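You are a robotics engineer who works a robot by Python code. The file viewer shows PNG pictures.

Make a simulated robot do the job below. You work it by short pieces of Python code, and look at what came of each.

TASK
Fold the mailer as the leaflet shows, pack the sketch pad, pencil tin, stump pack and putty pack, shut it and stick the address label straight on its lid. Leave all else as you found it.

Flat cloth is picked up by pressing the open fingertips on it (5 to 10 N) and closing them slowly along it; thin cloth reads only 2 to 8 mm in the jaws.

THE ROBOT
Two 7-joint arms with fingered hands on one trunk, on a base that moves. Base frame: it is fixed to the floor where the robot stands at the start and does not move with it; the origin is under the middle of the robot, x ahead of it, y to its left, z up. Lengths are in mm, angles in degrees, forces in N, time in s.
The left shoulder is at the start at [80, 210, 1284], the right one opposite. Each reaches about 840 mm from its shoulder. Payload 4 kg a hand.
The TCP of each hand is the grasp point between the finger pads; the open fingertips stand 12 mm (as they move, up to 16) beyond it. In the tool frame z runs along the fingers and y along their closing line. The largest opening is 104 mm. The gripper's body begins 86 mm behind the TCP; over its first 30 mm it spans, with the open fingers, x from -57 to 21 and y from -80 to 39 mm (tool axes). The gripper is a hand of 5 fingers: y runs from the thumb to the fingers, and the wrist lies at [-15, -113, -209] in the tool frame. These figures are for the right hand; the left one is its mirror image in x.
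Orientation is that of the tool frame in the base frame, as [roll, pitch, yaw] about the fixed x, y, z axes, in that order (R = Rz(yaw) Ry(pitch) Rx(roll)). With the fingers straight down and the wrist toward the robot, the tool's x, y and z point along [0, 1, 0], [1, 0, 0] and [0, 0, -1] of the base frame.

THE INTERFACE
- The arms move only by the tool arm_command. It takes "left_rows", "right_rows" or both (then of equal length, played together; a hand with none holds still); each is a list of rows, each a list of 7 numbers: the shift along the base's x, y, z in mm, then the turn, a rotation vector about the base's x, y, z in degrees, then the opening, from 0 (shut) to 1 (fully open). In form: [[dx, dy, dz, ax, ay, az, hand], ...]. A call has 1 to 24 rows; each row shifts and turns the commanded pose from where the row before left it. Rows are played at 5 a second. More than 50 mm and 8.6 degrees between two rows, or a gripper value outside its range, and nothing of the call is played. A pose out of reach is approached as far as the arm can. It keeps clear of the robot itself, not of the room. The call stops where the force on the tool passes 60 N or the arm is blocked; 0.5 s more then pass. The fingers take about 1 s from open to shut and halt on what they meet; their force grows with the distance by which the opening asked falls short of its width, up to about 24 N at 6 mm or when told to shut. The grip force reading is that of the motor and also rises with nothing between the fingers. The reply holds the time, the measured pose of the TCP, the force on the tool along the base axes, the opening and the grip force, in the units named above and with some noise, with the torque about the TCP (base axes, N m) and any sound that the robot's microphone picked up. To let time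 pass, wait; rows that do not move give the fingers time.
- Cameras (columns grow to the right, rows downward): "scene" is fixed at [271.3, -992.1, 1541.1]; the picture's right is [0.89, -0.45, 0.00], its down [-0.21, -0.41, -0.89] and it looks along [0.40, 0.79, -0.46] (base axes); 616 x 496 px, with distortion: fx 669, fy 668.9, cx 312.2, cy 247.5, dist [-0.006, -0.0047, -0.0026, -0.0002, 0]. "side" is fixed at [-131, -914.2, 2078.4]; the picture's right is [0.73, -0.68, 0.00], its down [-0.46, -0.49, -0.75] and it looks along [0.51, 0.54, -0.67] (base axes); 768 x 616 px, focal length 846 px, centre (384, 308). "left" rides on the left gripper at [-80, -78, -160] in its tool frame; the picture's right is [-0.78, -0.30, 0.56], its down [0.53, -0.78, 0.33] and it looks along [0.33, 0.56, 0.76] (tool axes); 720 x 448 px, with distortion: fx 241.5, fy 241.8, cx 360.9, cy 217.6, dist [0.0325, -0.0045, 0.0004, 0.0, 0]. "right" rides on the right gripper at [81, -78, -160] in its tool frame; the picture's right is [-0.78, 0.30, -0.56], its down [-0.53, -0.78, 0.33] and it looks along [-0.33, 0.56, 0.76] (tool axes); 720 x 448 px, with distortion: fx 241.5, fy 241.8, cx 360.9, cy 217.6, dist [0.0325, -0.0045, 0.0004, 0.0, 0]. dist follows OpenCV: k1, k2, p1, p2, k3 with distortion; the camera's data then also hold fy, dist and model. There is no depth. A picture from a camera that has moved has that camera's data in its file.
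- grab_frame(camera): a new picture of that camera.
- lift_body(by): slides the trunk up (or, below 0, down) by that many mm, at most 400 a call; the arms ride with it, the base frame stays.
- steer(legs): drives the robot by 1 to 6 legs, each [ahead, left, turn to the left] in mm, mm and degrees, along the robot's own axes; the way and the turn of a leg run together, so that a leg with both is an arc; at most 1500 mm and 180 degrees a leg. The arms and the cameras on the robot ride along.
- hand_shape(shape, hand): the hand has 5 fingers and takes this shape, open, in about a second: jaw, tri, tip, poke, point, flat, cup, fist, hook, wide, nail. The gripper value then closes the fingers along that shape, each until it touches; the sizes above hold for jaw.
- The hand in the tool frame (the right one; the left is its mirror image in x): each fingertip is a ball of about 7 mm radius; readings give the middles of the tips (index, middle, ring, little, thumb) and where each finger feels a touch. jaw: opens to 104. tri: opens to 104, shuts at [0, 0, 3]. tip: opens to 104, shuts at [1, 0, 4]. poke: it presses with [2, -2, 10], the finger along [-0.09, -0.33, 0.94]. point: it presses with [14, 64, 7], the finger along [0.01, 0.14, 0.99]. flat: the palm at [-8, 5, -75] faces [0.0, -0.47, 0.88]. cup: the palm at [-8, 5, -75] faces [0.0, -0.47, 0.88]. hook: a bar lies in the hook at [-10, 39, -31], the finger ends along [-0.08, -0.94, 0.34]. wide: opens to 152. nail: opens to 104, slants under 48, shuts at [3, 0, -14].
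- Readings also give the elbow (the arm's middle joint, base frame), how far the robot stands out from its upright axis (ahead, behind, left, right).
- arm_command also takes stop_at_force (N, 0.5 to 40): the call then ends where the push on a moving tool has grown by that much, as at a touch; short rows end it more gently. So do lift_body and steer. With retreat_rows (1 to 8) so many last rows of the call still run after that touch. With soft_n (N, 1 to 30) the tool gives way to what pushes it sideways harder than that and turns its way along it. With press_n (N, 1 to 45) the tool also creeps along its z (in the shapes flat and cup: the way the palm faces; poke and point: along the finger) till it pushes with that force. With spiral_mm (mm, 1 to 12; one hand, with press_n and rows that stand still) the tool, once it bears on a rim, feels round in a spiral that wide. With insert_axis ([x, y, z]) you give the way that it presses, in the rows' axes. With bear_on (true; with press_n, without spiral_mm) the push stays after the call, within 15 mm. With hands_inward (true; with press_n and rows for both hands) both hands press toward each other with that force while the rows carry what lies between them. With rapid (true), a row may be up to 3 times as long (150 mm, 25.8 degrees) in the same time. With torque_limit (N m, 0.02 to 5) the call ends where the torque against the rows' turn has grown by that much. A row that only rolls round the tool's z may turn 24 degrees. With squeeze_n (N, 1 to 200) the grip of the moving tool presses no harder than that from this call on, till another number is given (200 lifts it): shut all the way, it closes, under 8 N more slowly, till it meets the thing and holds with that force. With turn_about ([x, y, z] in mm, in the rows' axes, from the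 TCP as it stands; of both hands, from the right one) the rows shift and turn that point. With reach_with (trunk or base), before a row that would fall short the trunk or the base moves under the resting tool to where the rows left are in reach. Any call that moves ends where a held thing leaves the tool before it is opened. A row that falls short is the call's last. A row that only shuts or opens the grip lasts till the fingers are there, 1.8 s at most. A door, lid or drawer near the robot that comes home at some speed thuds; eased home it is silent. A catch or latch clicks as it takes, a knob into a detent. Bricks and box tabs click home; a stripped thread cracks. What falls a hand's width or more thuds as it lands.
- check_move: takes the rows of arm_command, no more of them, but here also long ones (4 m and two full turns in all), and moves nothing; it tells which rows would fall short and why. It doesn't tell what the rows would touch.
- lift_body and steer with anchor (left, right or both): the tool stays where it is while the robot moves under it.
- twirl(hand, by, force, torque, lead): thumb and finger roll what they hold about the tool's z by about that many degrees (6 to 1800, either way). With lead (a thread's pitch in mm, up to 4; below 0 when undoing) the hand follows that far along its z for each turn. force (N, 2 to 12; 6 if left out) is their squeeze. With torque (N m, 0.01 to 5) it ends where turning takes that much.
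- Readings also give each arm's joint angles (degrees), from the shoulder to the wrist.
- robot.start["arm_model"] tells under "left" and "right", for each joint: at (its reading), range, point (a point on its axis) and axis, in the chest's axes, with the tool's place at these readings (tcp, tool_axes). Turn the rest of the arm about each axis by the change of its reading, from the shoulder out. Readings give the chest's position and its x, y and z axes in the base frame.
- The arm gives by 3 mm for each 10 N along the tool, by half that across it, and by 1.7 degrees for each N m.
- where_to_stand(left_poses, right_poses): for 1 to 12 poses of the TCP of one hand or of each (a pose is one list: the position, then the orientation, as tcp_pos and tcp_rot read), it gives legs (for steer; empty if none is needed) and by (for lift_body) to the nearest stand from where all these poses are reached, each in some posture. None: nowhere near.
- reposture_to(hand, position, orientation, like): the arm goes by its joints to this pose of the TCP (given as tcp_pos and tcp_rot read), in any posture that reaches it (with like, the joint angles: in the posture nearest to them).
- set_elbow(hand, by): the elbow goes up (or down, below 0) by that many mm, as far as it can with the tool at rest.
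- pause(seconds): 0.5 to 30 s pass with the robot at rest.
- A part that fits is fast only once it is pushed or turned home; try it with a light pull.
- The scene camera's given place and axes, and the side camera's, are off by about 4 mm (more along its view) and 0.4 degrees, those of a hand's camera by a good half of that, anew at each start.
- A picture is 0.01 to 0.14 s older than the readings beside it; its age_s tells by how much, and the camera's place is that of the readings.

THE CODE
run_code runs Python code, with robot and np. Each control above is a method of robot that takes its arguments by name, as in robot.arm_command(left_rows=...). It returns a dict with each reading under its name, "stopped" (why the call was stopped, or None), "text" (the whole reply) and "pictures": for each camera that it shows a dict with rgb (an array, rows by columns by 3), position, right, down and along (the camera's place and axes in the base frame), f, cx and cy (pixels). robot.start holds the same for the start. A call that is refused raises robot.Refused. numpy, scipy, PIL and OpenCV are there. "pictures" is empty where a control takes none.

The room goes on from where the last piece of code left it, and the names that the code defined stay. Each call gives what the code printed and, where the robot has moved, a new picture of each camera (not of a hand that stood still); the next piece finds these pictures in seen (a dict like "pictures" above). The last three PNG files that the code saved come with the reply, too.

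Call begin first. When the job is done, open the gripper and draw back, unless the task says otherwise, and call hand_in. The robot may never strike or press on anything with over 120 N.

Request:
begin()

```text
The code runs in /workdir/runs/start0.
clock: 0.0
left_tcp_pos: [552.0, 153.3, 1115.6]
left_tcp_rot: [-179.9, 0.0, 90.0]
left_force: [0.3, 0.5, -0.1]
left_torque: [-0.01, -0.04, 0.01]
left_gripper_width: 103.4
left_gripper_force: 0.0
left_shape: jaw
left_fingertips: [[-5.8, 57.7, 2.6], [11.1, 59.2, 4.5], [28.4, 60.1, -0.3], [43.2, 57.2, -18.7], [-0.3, -59.1, 2.1]]
left_joint angles: [-5.2, 47.3, -1.9, 98.8, -3.0, -109.3, 5.1]
left_elbow: [285.1, 191.1, 1068.8]
right_tcp_pos: [360.9, -229.3, 1041.0]
right_tcp_rot: [-179.9, -0.1, 90.0]
right_force: [-0.2, 0.7, -0.2]
right_torque: [-0.02, 0.03, -0.01]
right_gripper_width: 103.8
right_gripper_force: 0.1
right_shape: jaw
right_fingertips: [[6.0, 57.8, 2.8], [-10.9, 58.9, 3.4], [-27.6, 58.5, -0.2], [-43.2, 57.1, -19.0], [-0.2, -58.4, 1.4]]
right_joint angles: [-8.1, 9.7, 20.7, 139.2, 5.1, -112.0, -10.0]
right_elbow: [110.8, -197.7, 986.1]
trunk travel left (down, up): [-659.0, 181.0]
robot x, y, heading: [3.8, -1.2, -0.1]
stands out: [627.0, 270.0, 280.0, 292.0]
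chest position: [3.6, -0.8, 1284.1]
chest axes: [[1.0, 0.0, -0.0022], [0.0, 1.0, 0.0002], [0.0022, -0.0002, 1.0]]
at 0 s; pictures: scene, right, left, side
```

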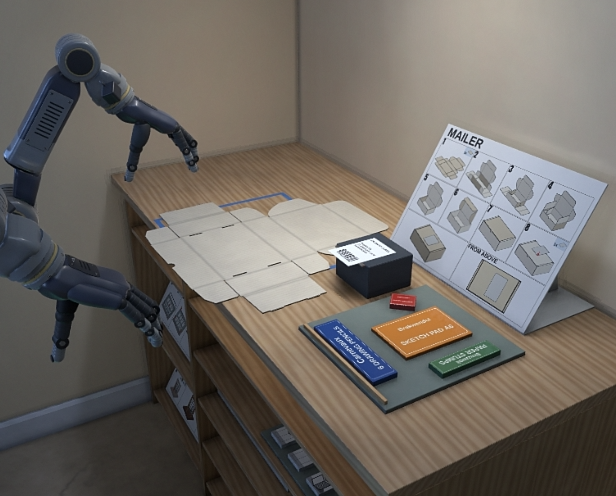

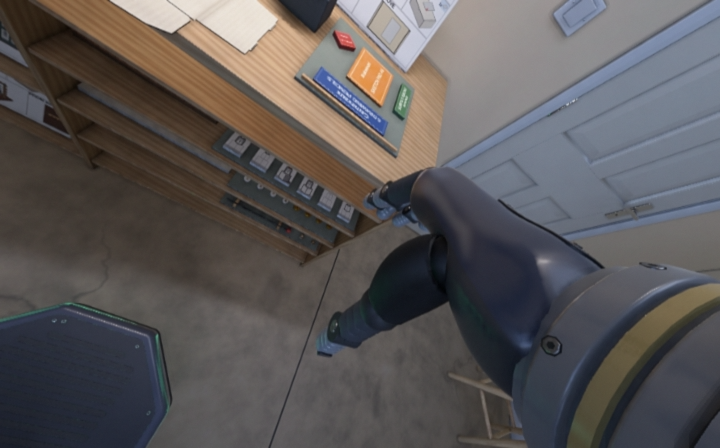

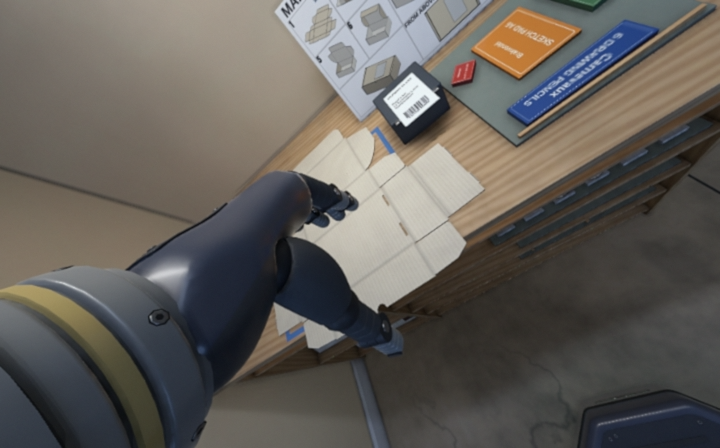

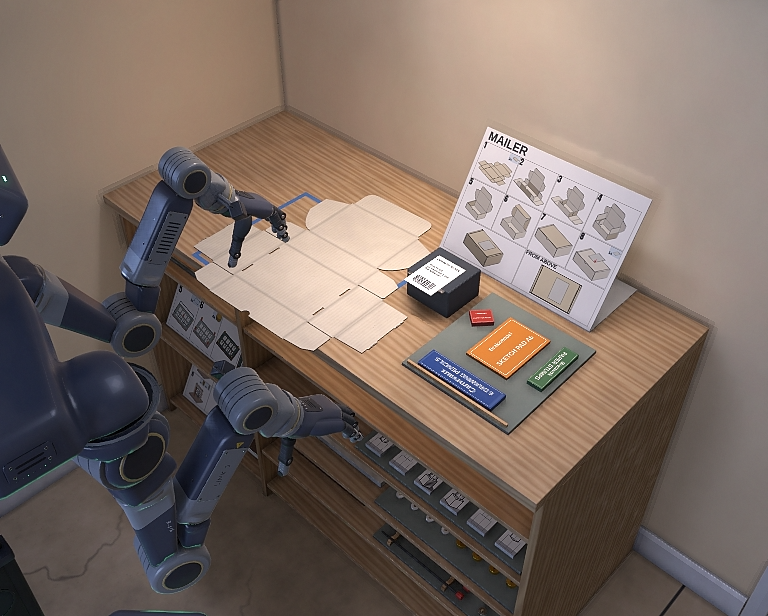

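```python
from PIL import Image
import cv2, json
print(robot.start.keys())
P=robot.start['pictures']
for k,v in P.items(): print(k,{a:(b if a!='rgb' else b.shape) for a,b in v.items()})
def crop(p,box,s,name):
    im=Image.fromarray(p['rgb']).crop(box); im=im.resize((int(im.width*s),int(im.height*s)),Image.LANCZOS); im.save(name)
crop(P['scene'],(380,110,616,340),5,'a.png')
crop(P['side'],(430,115,670,340),5,'b.png')
crop(P['side'],(170,170,490,370),4,'c.png')
print(robot.start['arm_model'])
```

```text
dict_keys(['stopped', 'text', 'clock', 'left_tcp_pos', 'left_tcp_rot', 'left_force', 'left_torque', 'left_gripper_width', 'left_gripper_force', 'left_shape', 'left_fingertips', 'left_joint angles', 'left_elbow', 'right_tcp_pos', 'right_tcp_rot', 'right_force', 'right_torque', 'right_gripper_width', 'right_gripper_force', 'right_shape', 'right_fingertips', 'right_joint angles', 'right_elbow', 'trunk travel left (down, up)', 'robot x, y, heading', 'stands out', 'chest position', 'chest axes', 'pictures', 'arm_model'])
scene {'position': array([ 271.3, -992.1, 1541.1]), 'right': array([ 0.893, -0.45 ,  0.   ]), 'down': array([-0.2052, -0.4072, -0.89  ]), 'along': array([ 0.4005,  0.7948, -0.456 ]), 'f': 669.0, 'cx': 312.2, 'cy': 247.5, 'fy': 668.9, 'dist': array([-0.006 , -0.0047, -0.0026, -0.0002,  0.    ]), 'model': 'radial', 'age_s': 0.034, 'rgb': (496, 616, 3)}
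right {'position': array([ 283.3, -149.7, 1200. ]), 'right': array([ 0.2968, -0.7764,  0.556 ]), 'down': array([-0.7769, -0.5349, -0.3323]), 'along': array([ 0.5553, -0.3333, -0.7619]), 'f': 241.5, 'cx': 360.9, 'cy': 217.6, 'fy': 241.8, 'dist': array([ 0.0325, -0.0045,  0.0004,  0.    ,  0.    ]), 'model': 'radial', 'age_s': 0.033, 'rgb': (448, 720, 3)}
left {'position': array([ 473. ,   72.4, 1275.1]), 'right': array([-0.2972, -0.7753, -0.5573]), 'down': array([-0.7765,  0.5358, -0.3315]), 'along': array([ 0.5556,  0.3342, -0.7613]), 'f': 241.5, 'cx': 360.9, 'cy': 217.6, 'fy': 241.8, 'dist': array([ 0.0325, -0.0045,  0.0004,  0.    ,  0.    ]), 'model': 'radial', 'age_s': 0.029, 'rgb': (448, 720, 3)}
side {'position': array([-131. , -914.2, 2078.4]), 'right': array([ 0.729 , -0.6845,  0.    ]), 'down': array([-0.4554, -0.4851, -0.7465]), 'along': array([ 0.511 ,  0.5442, -0.6654]), 'f': 846.2, 'cx': 384.0, 'cy': 308.0, 'age_s': 0.026, 'rgb': (616, 768, 3)}
{'left': {'at': [-5.21, 47.33, -1.92, 98.81, -2.96, -109.26, 5.08], 'range': [[-107.0, 107.0], [-66.0, 124.0], [-147.0, 147.0], [2.0, 147.0], [-164.0, 164.0], [-115.0, 115.0], [-172.0, 172.0]], 'point': [[77.0, 210.2, 70.2], [77.1, 210.2, 0.2], [143.2, 204.2, -60.6], [283.8, 192.0, -217.3], [320.0, 185.6, -126.4], [432.2, 168.6, 43.2], [474.5, 168.6, -12.6]], 'axis': [[-0.0022, 0.0002, 1.0], [-0.0909, -0.9959, 0.0], [-0.7338, 0.0669, 0.6761], [-0.1134, -0.9932, -0.0247], [-0.5496, 0.0834, -0.8313], [-0.0705, -0.9961, -0.0534], [-0.6046, 0.0001, 0.7965]], 'slides': [False, False, False, False, False, False, False], 'tcp': [546.4, 153.6, -165.7], 'tool_axes': [[0.0, 1.0, -0.0002], [1.0, 0.0, 0.0035], [0.0035, -0.0002, -1.0]]}, 'right': {'at': [-8.07, 9.67, 20.71, 139.16, 5.08, -111.95, -10.01], 'range': [[-107.0, 107.0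], [-66.0, 124.0], [-147.0, 147.0], [2.0, 147.0], [-164.0, 164.0], [-115.0, 115.0], [-172.0, 172.0]], 'point': [[77.0, -209.8, 70.3], [77.1, -209.8, 0.3], [92.3, -207.7, -88.4], [108.4, -198.4, -298.5], [139.8, -210.9, -206.5], [242.2, -243.9, -33.1], [284.5, -243.9, -88.9]], 'axis': [[0.0022, -0.0002, -1.0], [0.1404, -0.9901, 0.0005], [0.1686, 0.0234, -0.9854], [-0.2136, -0.9751, -0.0597], [0.5018, -0.162, 0.8497], [-0.1385, -0.9847, -0.1059], [0.6043, 0.0007, -0.7967]], 'slides': [False, False, False, False, False, False, False], 'tcp': [356.3, -228.7, -242.0], 'tool_axes': [[0.0001, 1.0, 0.0009], [1.0, -0.0001, 0.0032], [0.0032, 0.0009, -1.0]]}}
at 0 s; pictures: a.png, b.png, c.png
```

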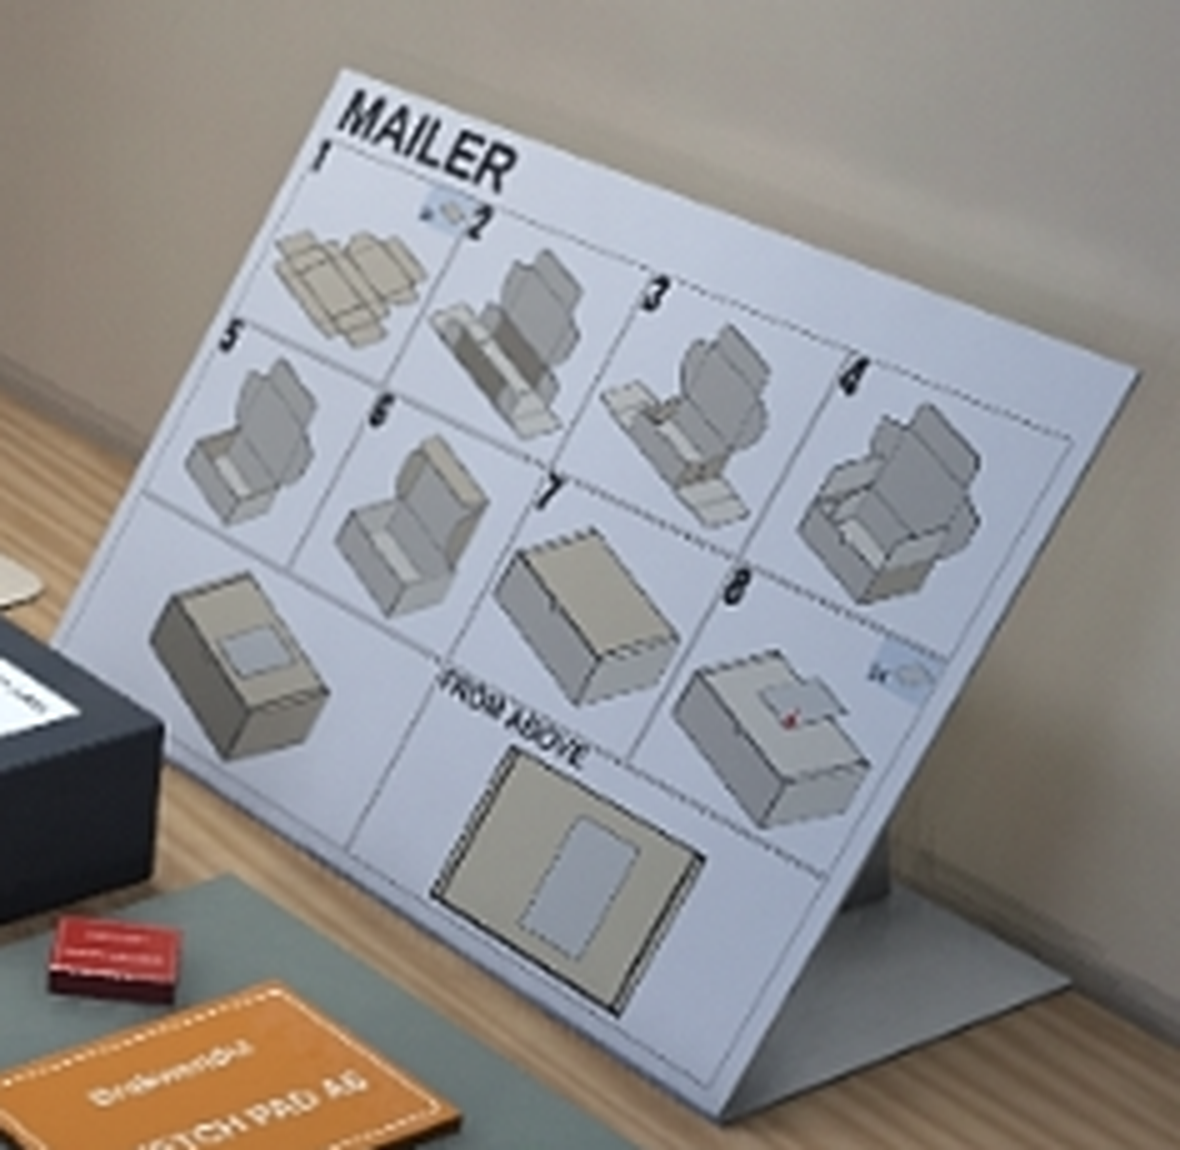

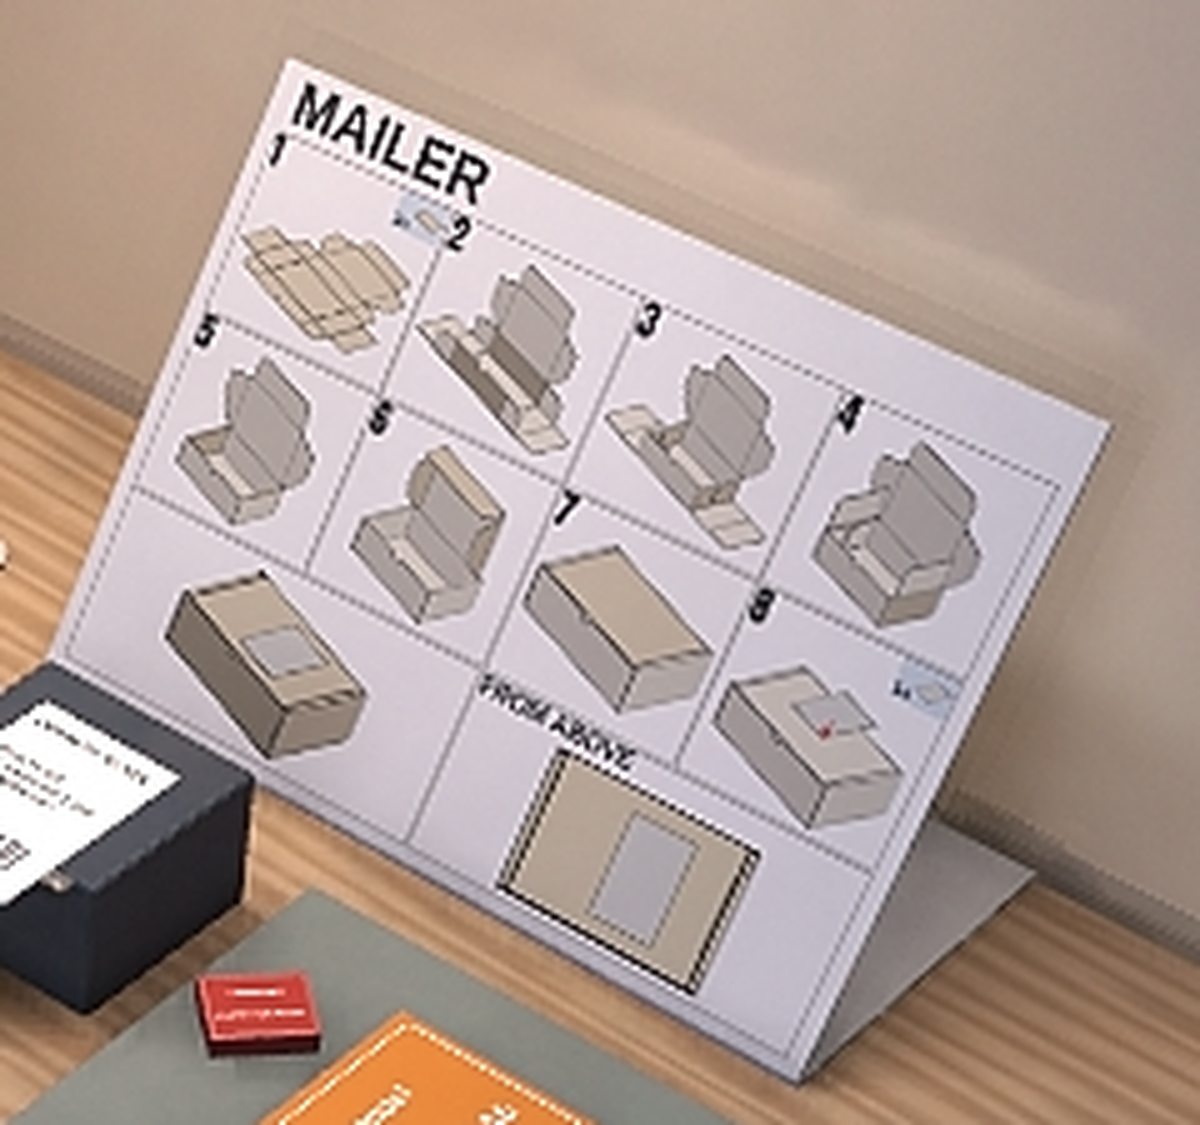

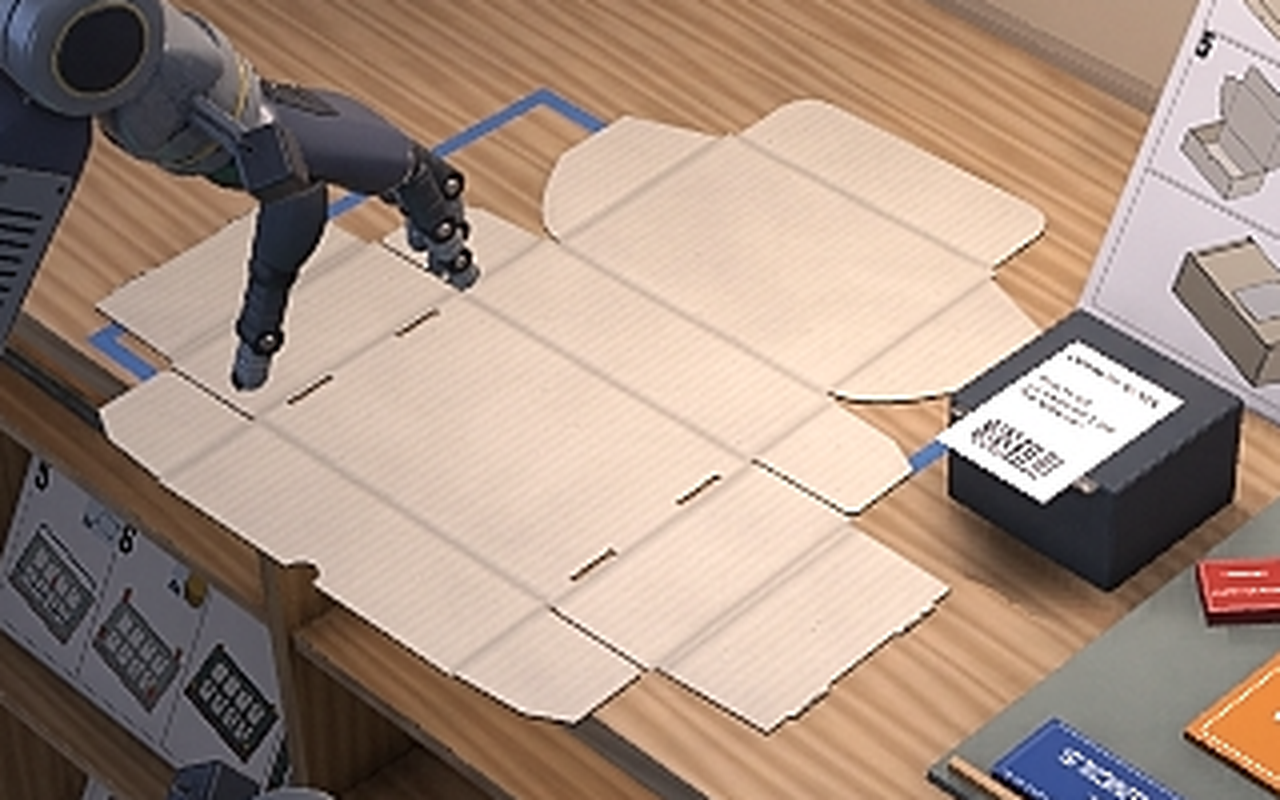

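```python
from scipy.spatial.transform import Rotation as Rot
def camK(p):
    K=np.array([[p['f'],0,p['cx']],[0,p.get('fy',p['f']),p['cy']],[0,0,1.]])
    d=np.array(p.get('dist',np.zeros(5)),float)
    Rm=np.array([p['right'],p['down'],p['along']],float)
    u,s,vt=np.linalg.svd(Rm); Rm=u@vt
    return K,d,Rm,np.array(p['position'],float)
def proj(p,X):
    K,d,Rm,c=camK(p); X=np.atleast_2d(np.array(X,float))
    Xc=(X-c)@Rm.T
    x=Xc[:,0]/Xc[:,2]; y=Xc[:,1]/Xc[:,2]; r2=x*x+y*y
    k=1+d[0]*r2+d[1]*r2*r2
    xd=x*k+2*d[2]*x*y+d[3]*(r2+2*x*x); yd=y*k+d[2]*(r2+2*y*y)+2*d[3]*x*y
    uv=np.stack([K[0,0]*xd+K[0,2],K[1,1]*yd+K[1,2]],1)
    uv[(Xc[:,2]<=1)|(r2>4.5)]=-1e4
    return uv
def ray(p,uv):
    K,d,Rm,c=camK(p)
    n=cv2.undistortPointsIter(np.array(uv,float).reshape(-1,1,2),K,d,None,None,(3,50,1e-9)).reshape(-1,2)[0]
    v=Rm.T@np.array([n[0],n[1],1.]); return c,v/np.linalg.norm(v)
def onz(p,uv,z):
    c,v=ray(p,uv); return c+v*(z-c[2])/v[2]
def tri(*obs):
    A=np.zeros((3,3));b=np.zeros(3);rs=[]
    for p,uv in obs:
        c,v=ray(p,uv);M=np.eye(3)-np.outer(v,v);A+=M;b+=M@c;rs.append((c,M))
    X=np.linalg.solve(A,b); return X.round(1),[round(float(np.linalg.norm(M@(X-c))),1) for c,M in rs]
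def ortho(p,z,x0,x1,y0,y1,s=2,name=None,grid=50):
    # top view: image up = +x, left = +y
    xs=np.arange(x1,x0,-1/s); ys=np.arange(y1,y0,-1/s)
    XX,YY=np.meshgrid(xs,ys,indexing='ij')
    uv=proj(p,np.stack([XX.ravel(),YY.ravel(),np.full(XX.size,z)],1)).astype(np.float32)
    im=cv2.remap(p['rgb'],uv[:,0].reshape(XX.shape),uv[:,1].reshape(XX.shape),cv2.INTER_CUBIC)
    im=np.ascontiguousarray(im)
    if grid:
        ov=im.copy()
        for x in range(int(np.ceil(x0/grid))*grid,int(x1),grid):
            r=int(round((x1-x)*s)); cv2.line(ov,(0,r),(im.shape[1],r),(0,255,255),1); cv2.putText(im,str(x),(2,r-2),0,0.45,(255,255,0),1);cv2.putText(ov,str(x),(2,r-2),0,0.45,(255,255,0),1)
        for y in range(int(np.ceil(y0/grid))*grid,int(y1),grid):
            c=int(round((y1-y)*s)); cv2.line(ov,(c,0),(c,im.shape[0]),(0,255,255),1); cv2.putText(im,str(y),(c+2,12),0,0.45,(255,255,0),1);cv2.putText(ov,str(y),(c+2,12),0,0.45,(255,255,0),1)
        im=cv2.addWeighted(im,0.7,ov,0.3,0)
    if name: Image.fromarray(im).save(name)
    return im
crop(P['scene'],(130,170,430,330),4,'a.png')
print(tri((P['scene'],(386,412)),(P['side'],(508,433))))
print(tri((P['scene'],(326,291)),(P['side'],(407,317))))
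print(tri((P['scene'],(263,312)),(P['side'],(362,353))))
print(tri((P['scene'],(111,174)),(P['side'],(103,196))))
print(tri((P['scene'],(386,494)),(P['side'],(535,503))))
```

```text
(array([ 740.2, -323.1,  843.2]), [4.5, 4.5])
(array([823. ,  33.5, 849.5]), [4.7, 4.7])
(array([677.7,  16.6, 851.1]), [4.7, 4.7])
(array([573.3, 885.2, 854.5]), [5.9, 5.9])
(array([ 655.7, -457.5,  839.5]), [5.6, 5.6])
at 0 s; pictures: a.png
```

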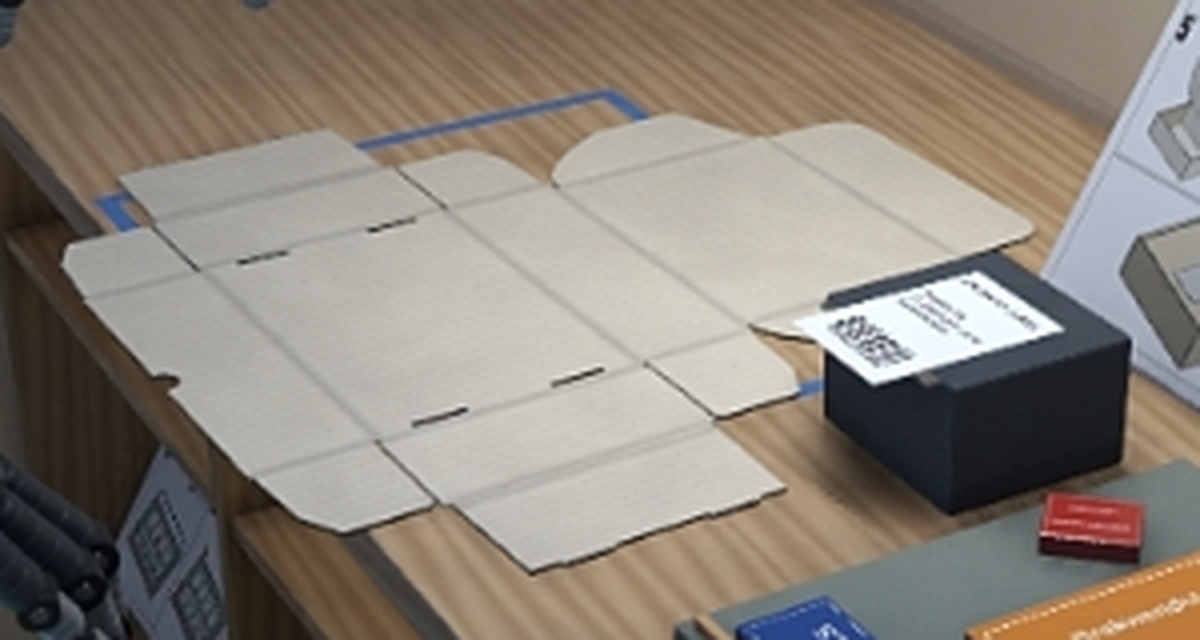

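```python
ortho(P['side'],850,500,1200,-500,700,1.2,'a.png')
ortho(P['scene'],850,500,1200,-500,700,1.2,'b.png')
ortho(P['left'],850,500,1200,-500,700,1.2,'c.png');
```

```text
at 0 s; pictures: a.png, b.png, c.png
```

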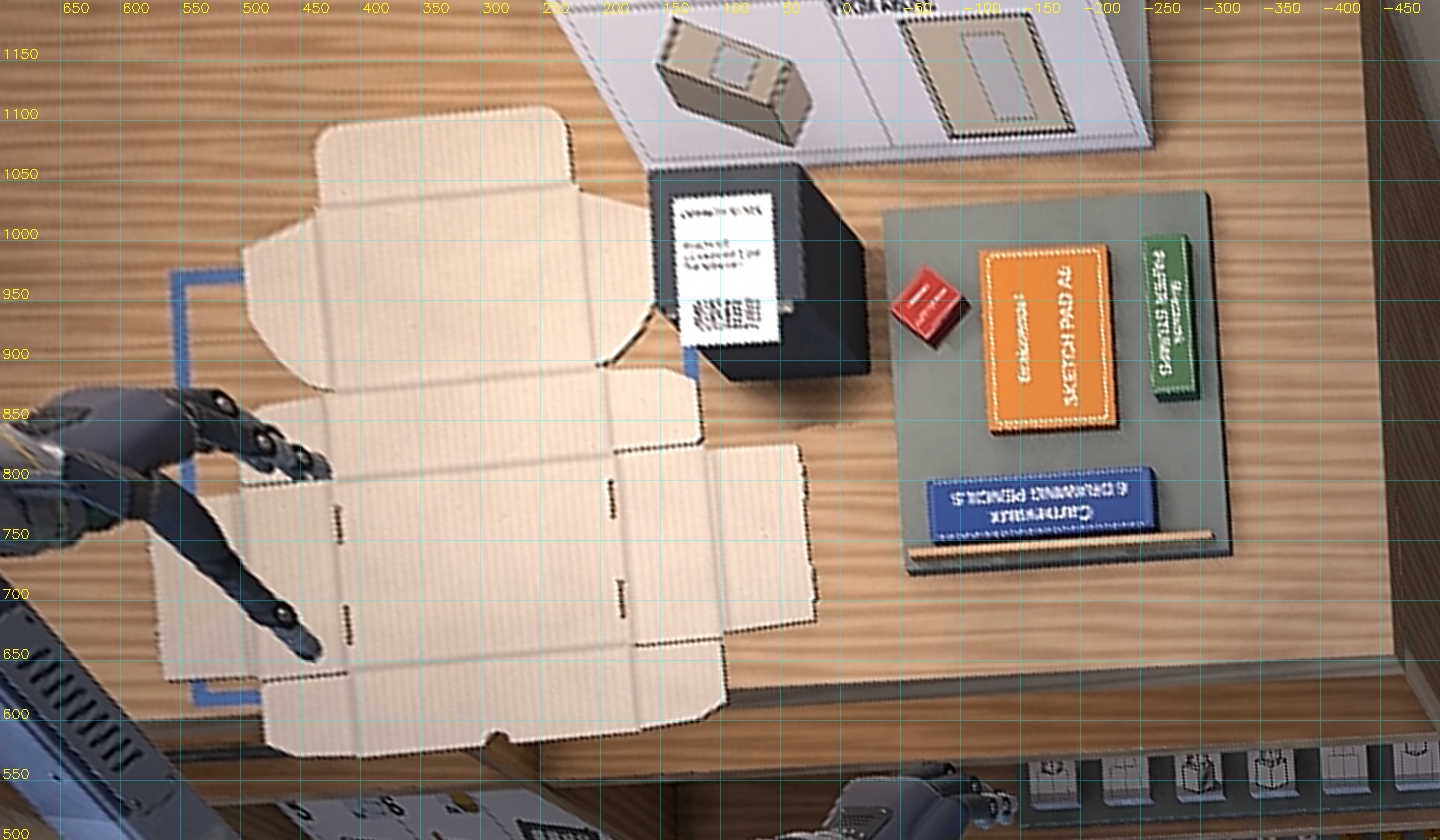

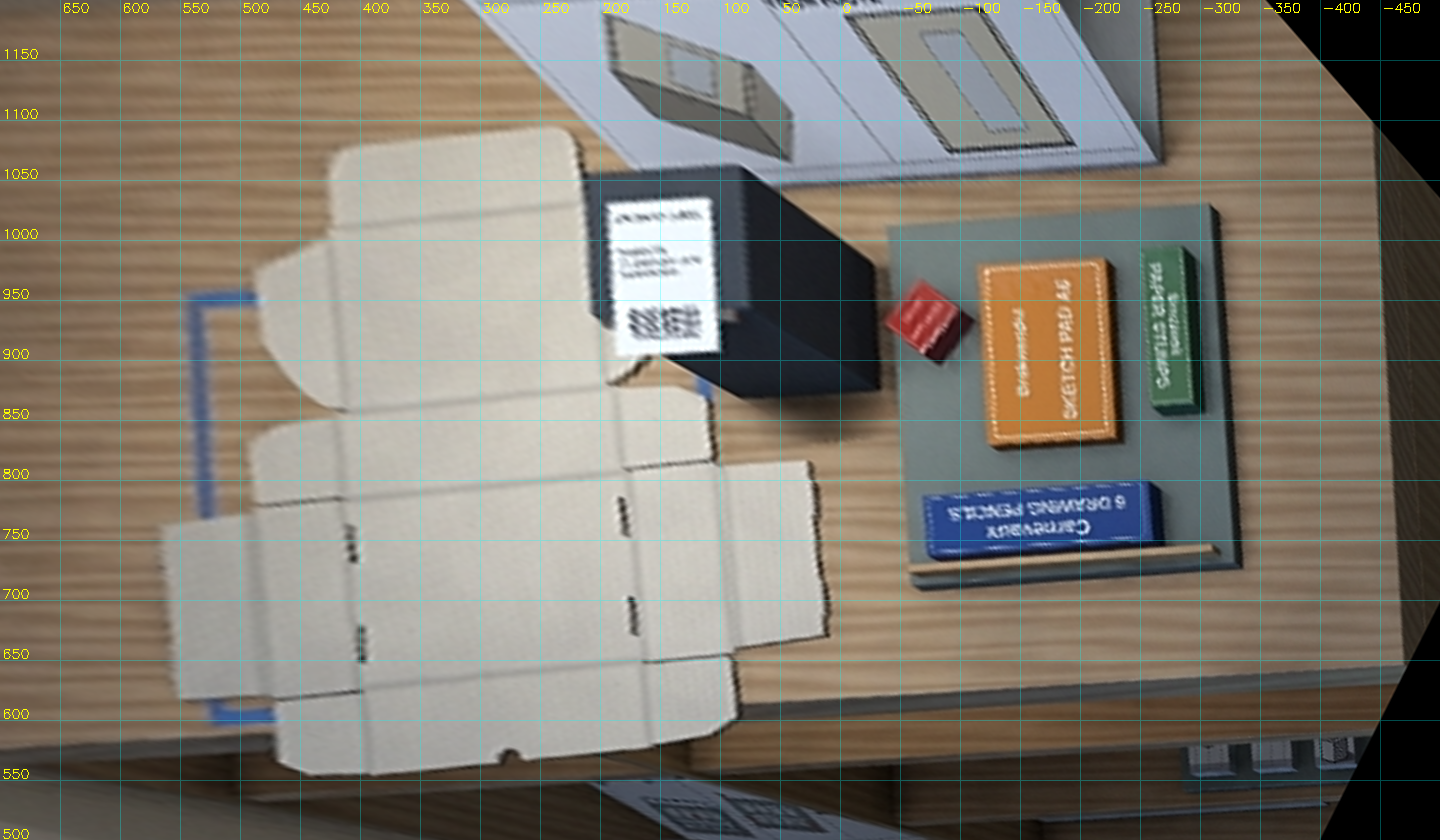

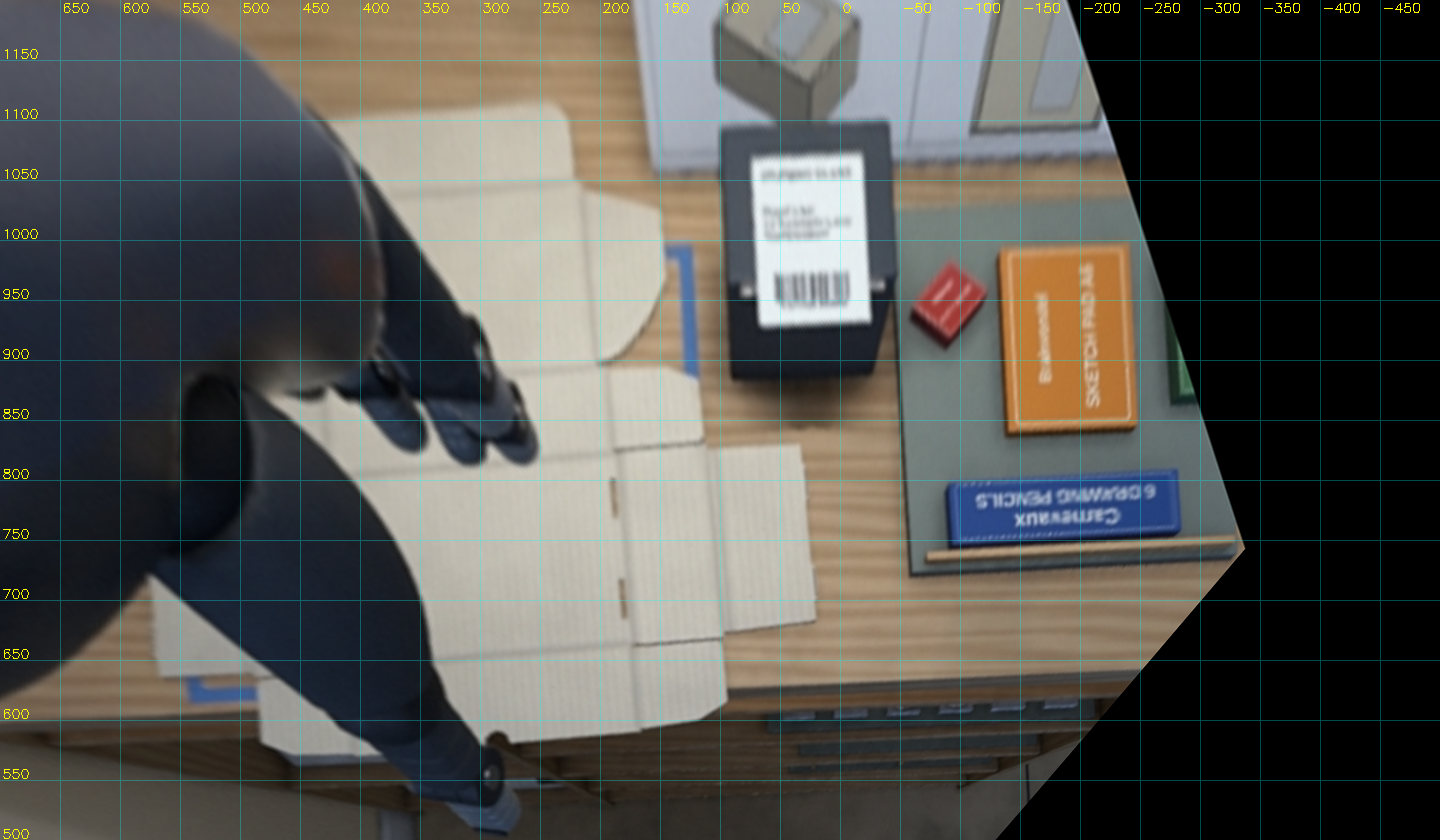

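```python
import time
S=dict(robot.start)
def upd(r):
    global S
    for k,v in r.items():
        if k!='pictures': S[k]=v
    return r
def Rof(h): return Rot.from_euler('xyz',S[h+'_tcp_rot'],degrees=True).as_matrix()
def Pof(h): return np.array(S[h+'_tcp_pos'],float)
def Rz(a): return Rot.from_euler('z',a,degrees=True).as_matrix()
def Ry(a): return Rot.from_euler('y',a,degrees=True).as_matrix()
def Rx(a): return Rot.from_euler('x',a,degrees=True).as_matrix()
RD=np.array([[0,1,0],[1,0,0],[0,0,-1.]]).T
def eul(R): return Rot.from_matrix(R).as_euler('xyz',degrees=True).round(2).tolist()
# leaflet corners
A=[tri((P['scene'],a),(P['side'],b)) for a,b in [((448.3,123.6),(488,126.6)),((608,184),(652.4,200)),((524.4,333.6),(590.4,331.6))]]
print(A)
def rect(p,O,U,V,w,h,s,name):
    uu,vv=np.meshgrid(np.arange(-10,w,1/s),np.arange(-10,h,1/s))
    X=O+uu[...,None]*U+vv[...,None]*V
    uv=proj(p,X.reshape(-1,3)).astype(np.float32)
    im=cv2.remap(p['rgb'],uv[:,0].reshape(uu.shape),uv[:,1].reshape(uu.shape),cv2.INTER_CUBIC)
    if name: Image.fromarray(im).save(name)
    return im
O=A[0][0];U=A[1][0]-O;w=np.linalg.norm(U);U/=w;V=A[2][0]-A[1][0];h=np.linalg.norm(V);V/=h
print(w,h,U,V)
LEAF=(O,U,V,w,h)
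rect(P['side'],O,U,V,w+10,h+10,3,'a.png');
```

```text
[(array([1197.1,  163.6, 1111.1]), [5.4, 5.4]), (array([1227.6, -251.4, 1107.5]), [3.0, 3.0]), (array([1077.3, -261.6,  846.5]), [4.1, 4.1])]
416.1348459333825 301.3554877549105 [ 0.07329355 -0.99727289 -0.00865104] [-0.49874652 -0.03384707 -0.86608677]
at 0 s; pictures: a.png
```

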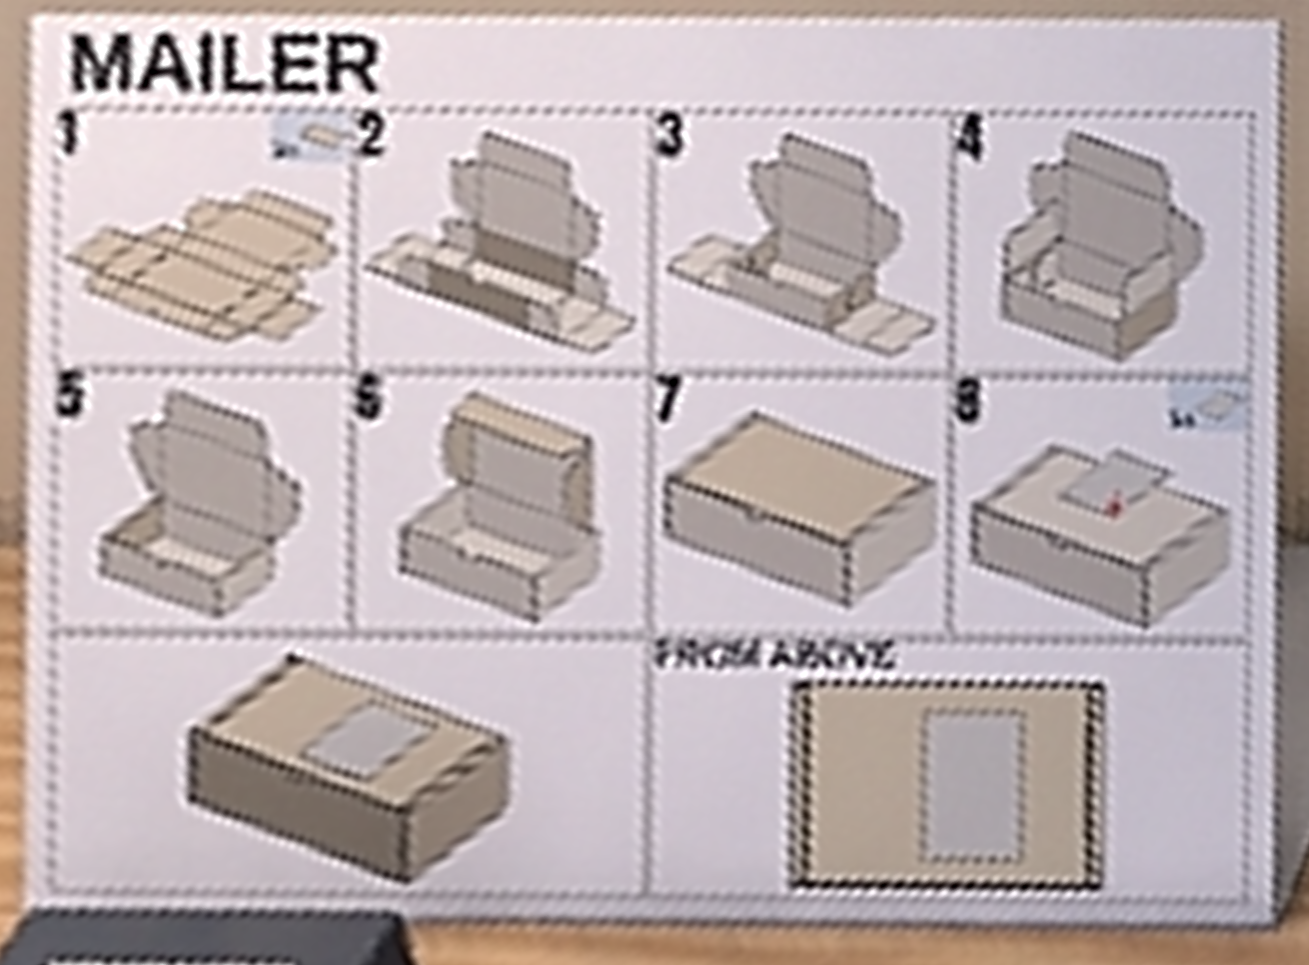

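```python
def show(r,hs=('left','right')):
    s=''
    for h in hs:
        s+=f"{h[0].upper()} p={r[h+'_tcp_pos']} rot={r[h+'_tcp_rot']} F={r[h+'_force']} w={r[h+'_gripper_width']} g={r[h+'_gripper_force']}\n"
    extra=[l for l in r['text'].split('\n') if not any(l.startswith(k) for k in ('left_tcp','right_tcp','left_force:','right_force:','left_torque','right_torque','left_gripper','right_gripper','left_shape','right_shape','left_fingertips','right_fingertips','left_joint','right_joint','left_elbow','right_elbow','trunk travel','robot x','stands out','chest','clock'))]
    print(s+f"t={r['clock']} stopped={r['stopped']} "+' | '.join(extra))
GR={'left':1.0,'right':1.0}
def cmd(**kw):
    r=upd(robot.arm_command(**kw))
    for h in ('left','right'):
        if kw.get(h+'_rows') is not None: GR[h]=kw[h+'_rows'][-1][6]
    return r
def rows_between(p0,R0,p1,R1,n,g0,g1=None):
    if g1 is None: g1=g0
    dp=(np.array(p1,float)-p0)/n; rv=Rot.from_matrix(R1@R0.T).as_rotvec(degrees=True)/n
    return [[*dp.tolist(),*rv.tolist(),float(g1)] for i in range(n)]
def nsteps(p0,R0,p1,R1,step,rs):
    return max(1,int(np.ceil(max(np.linalg.norm(np.array(p1,float)-p0)/step,np.degrees(Rot.from_matrix(R1@R0.T).magnitude())/rs))))
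def go(L=None,R=None,step=30,rs=7,v=True,**kw):
    # L,R = (pos,Rmat or None,grip or None)
    T={h:t for h,t in (('left',L),('right',R)) if t is not None}
    TT={}
    for h,t in T.items():
        t=list(t)+[None]*(3-len(t))
        TT[h]=(Pof(h) if t[0] is None else np.array(t[0],float),Rof(h) if t[1] is None else t[1],GR[h] if t[2] is None else t[2])
    n=max(nsteps(Pof(h),Rof(h),t[0],t[1],step,rs) for h,t in TT.items())
    rows={h:rows_between(Pof(h),Rof(h),t[0],t[1],n,t[2]) for h,t in TT.items()}
    for i in range(0,n,24):
        r=cmd(**{h+'_rows':rw[i:i+24] for h,rw in rows.items()},**kw)
        if r['stopped']: break
    if v: show(r,tuple(T))
    return r
r=go(R=([420,-200,1115],RD))
r=upd(robot.steer(legs=[[190,255,0],[0,0,4.5]])); print(r['text'])
```

```text
R p=[420.2, -200.0, 1114.9] rot=[-179.9, 0.0, 90.0] F=[0.4, -0.8, -0.4] w=103.9 g=0.1
t=4.6 stopped=None right joints allow a turn about the tool's z of: [170.0, -90.0]
clock: 7.5
left_tcp_pos: [727.9, 448.9, 1117.0]
left_tcp_rot: [-179.9, 0.0, 93.8]
left_force: [0.6, -0.1, -0.6]
left_torque: [-0.03, -0.03, -0.01]
left_gripper_width: 103.4
left_gripper_force: 0.0
left_shape: jaw
left_fingertips: [[-5.8, 57.7, 2.6], [11.1, 59.2, 4.5], [28.4, 60.1, -0.3], [43.2, 57.2, -18.7], [-0.3, -59.1, 2.1]]
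left_joint angles: [-5.2, 47.6, -1.9, 98.8, -3.0, -109.6, 5.1]
left_elbow: [462.4, 467.9, 1066.3]
right_tcp_pos: [620.0, 86.9, 1114.1]
right_tcp_rot: [-179.9, -0.1, 93.8]
right_force: [-0.1, 0.4, 0.4]
right_torque: [0.01, 0.01, 0.01]
right_gripper_width: 103.9
right_gripper_force: 0.1
right_shape: jaw
right_fingertips: [[6.0, 57.8, 2.8], [-10.9, 58.9, 3.4], [-27.6, 58.5, -0.2], [-43.2, 57.1, -19.0], [-0.2, -58.4, 1.4]]
right_joint angles: [-59.9, 81.2, 73.3, 128.0, -59.5, -92.0, -61.1]
right_elbow: [394.7, 327.5, 1229.4]
trunk travel left (down, up): [-658.0, 182.0]
robot x, y, heading: [188.8, 260.9, 4.0]
stands out: [627.0, 270.0, 280.0, 299.0]
chest position: [190.2, 259.2, 1282.0]
chest axes: [[0.9977, 0.0673, -0.0023], [-0.0673, 0.9977, 0.0005], [0.0023, -0.0003, 1.0]]
at 7 s; pictures: scene, right, left, side
```

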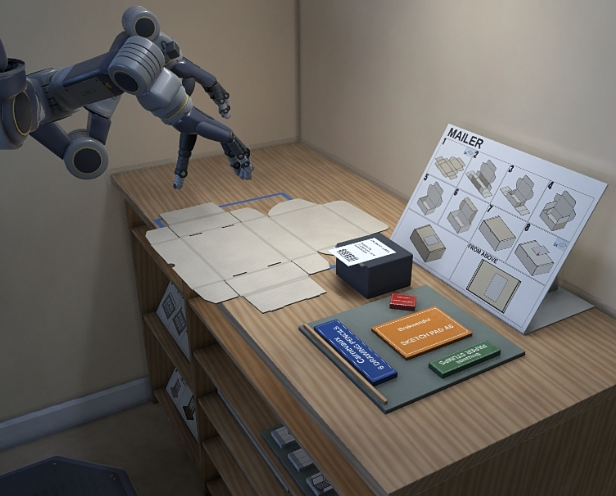

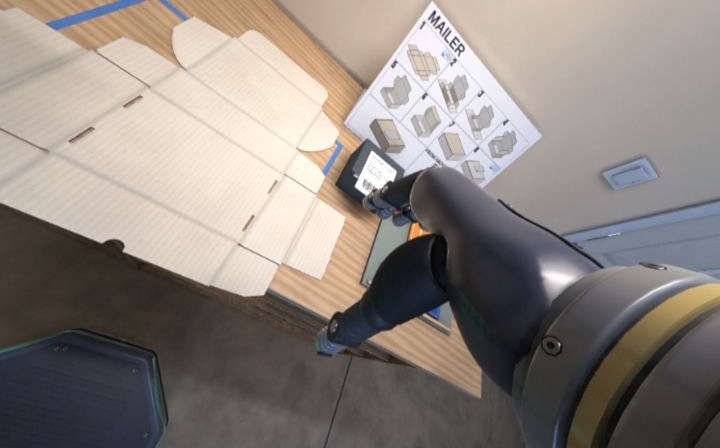

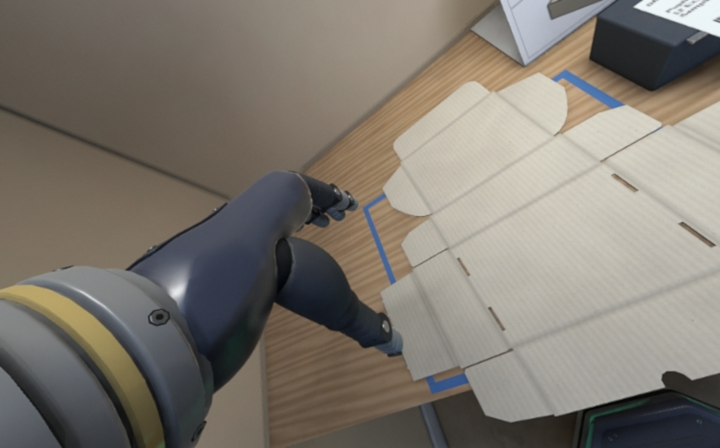

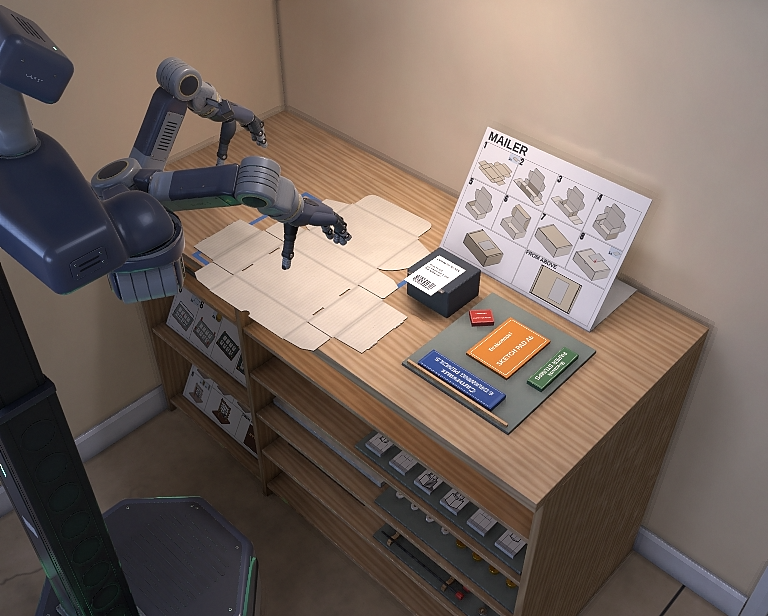

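```python
AM=robot.start['arm_model']
def chest():
    return np.array(S['chest position'],float),np.array(S['chest axes'],float).T
def fk(h,q,ch=None):
    m=AM[h]; Rr=np.eye(3); t=np.zeros(3); pts=[]
    for i in range(7):
        a=np.array(m['axis'][i]);a=a/np.linalg.norm(a);p=np.array(m['point'][i])
        pts.append(Rr@p+t)
        Ri=Rot.from_rotvec(a*np.radians(q[i]-m['at'][i])).as_matrix()
        t=Rr@(p-Ri@p)+t; Rr=Rr@Ri
    tcp=Rr@np.array(m['tcp'])+t; Rt=Rr@np.array(m['tool_axes']).T
    c,A=ch if ch is not None else chest()
    return c+A@tcp,A@Rt,np.array([c+A@p for p in pts])
for h in ('left','right'):
    p,R,pts=fk(h,S[h+'_joint angles']); print(p,Pof(h),eul(R),pts.round(0))
print(np.array(S['chest axes']))
ortho(seen['right'],853,540,1140,0,600,2,'a.png')
ortho(seen['left'],853,540,1140,0,600,2,'b.png');
```

```text
[ 724.20450113  449.57684512 1116.627752  ] [ 727.9  448.9 1117. ] [-179.99, -0.01, 93.95] [[ 253.  474. 1352.]
 [ 253.  474. 1282.]
 [ 319.  473. 1221.]
 [ 461.  470. 1065.]
 [ 497.  466. 1156.]
 [ 610.  457. 1326.]
 [ 652.  460. 1270.]]
[ 616.21447143   87.84574138 1115.50406084] [ 620.    86.9 1114.1] [179.99, -0.06, 93.9] [[ 281.   55. 1352.]
 [ 281.   55. 1282.]
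 [ 321.  135. 1268.]
 [ 395.  329. 1231.]
 [ 418.  238. 1260.]
 [ 504.   65. 1325.]
 [ 546.   68. 1269.]]
[[ 9.977e-01  6.730e-02 -2.300e-03]
 [-6.730e-02  9.977e-01  5.000e-04]
 [ 2.300e-03 -3.000e-04  1.000e+00]]
at 7 s; pictures: a.png, b.png
```

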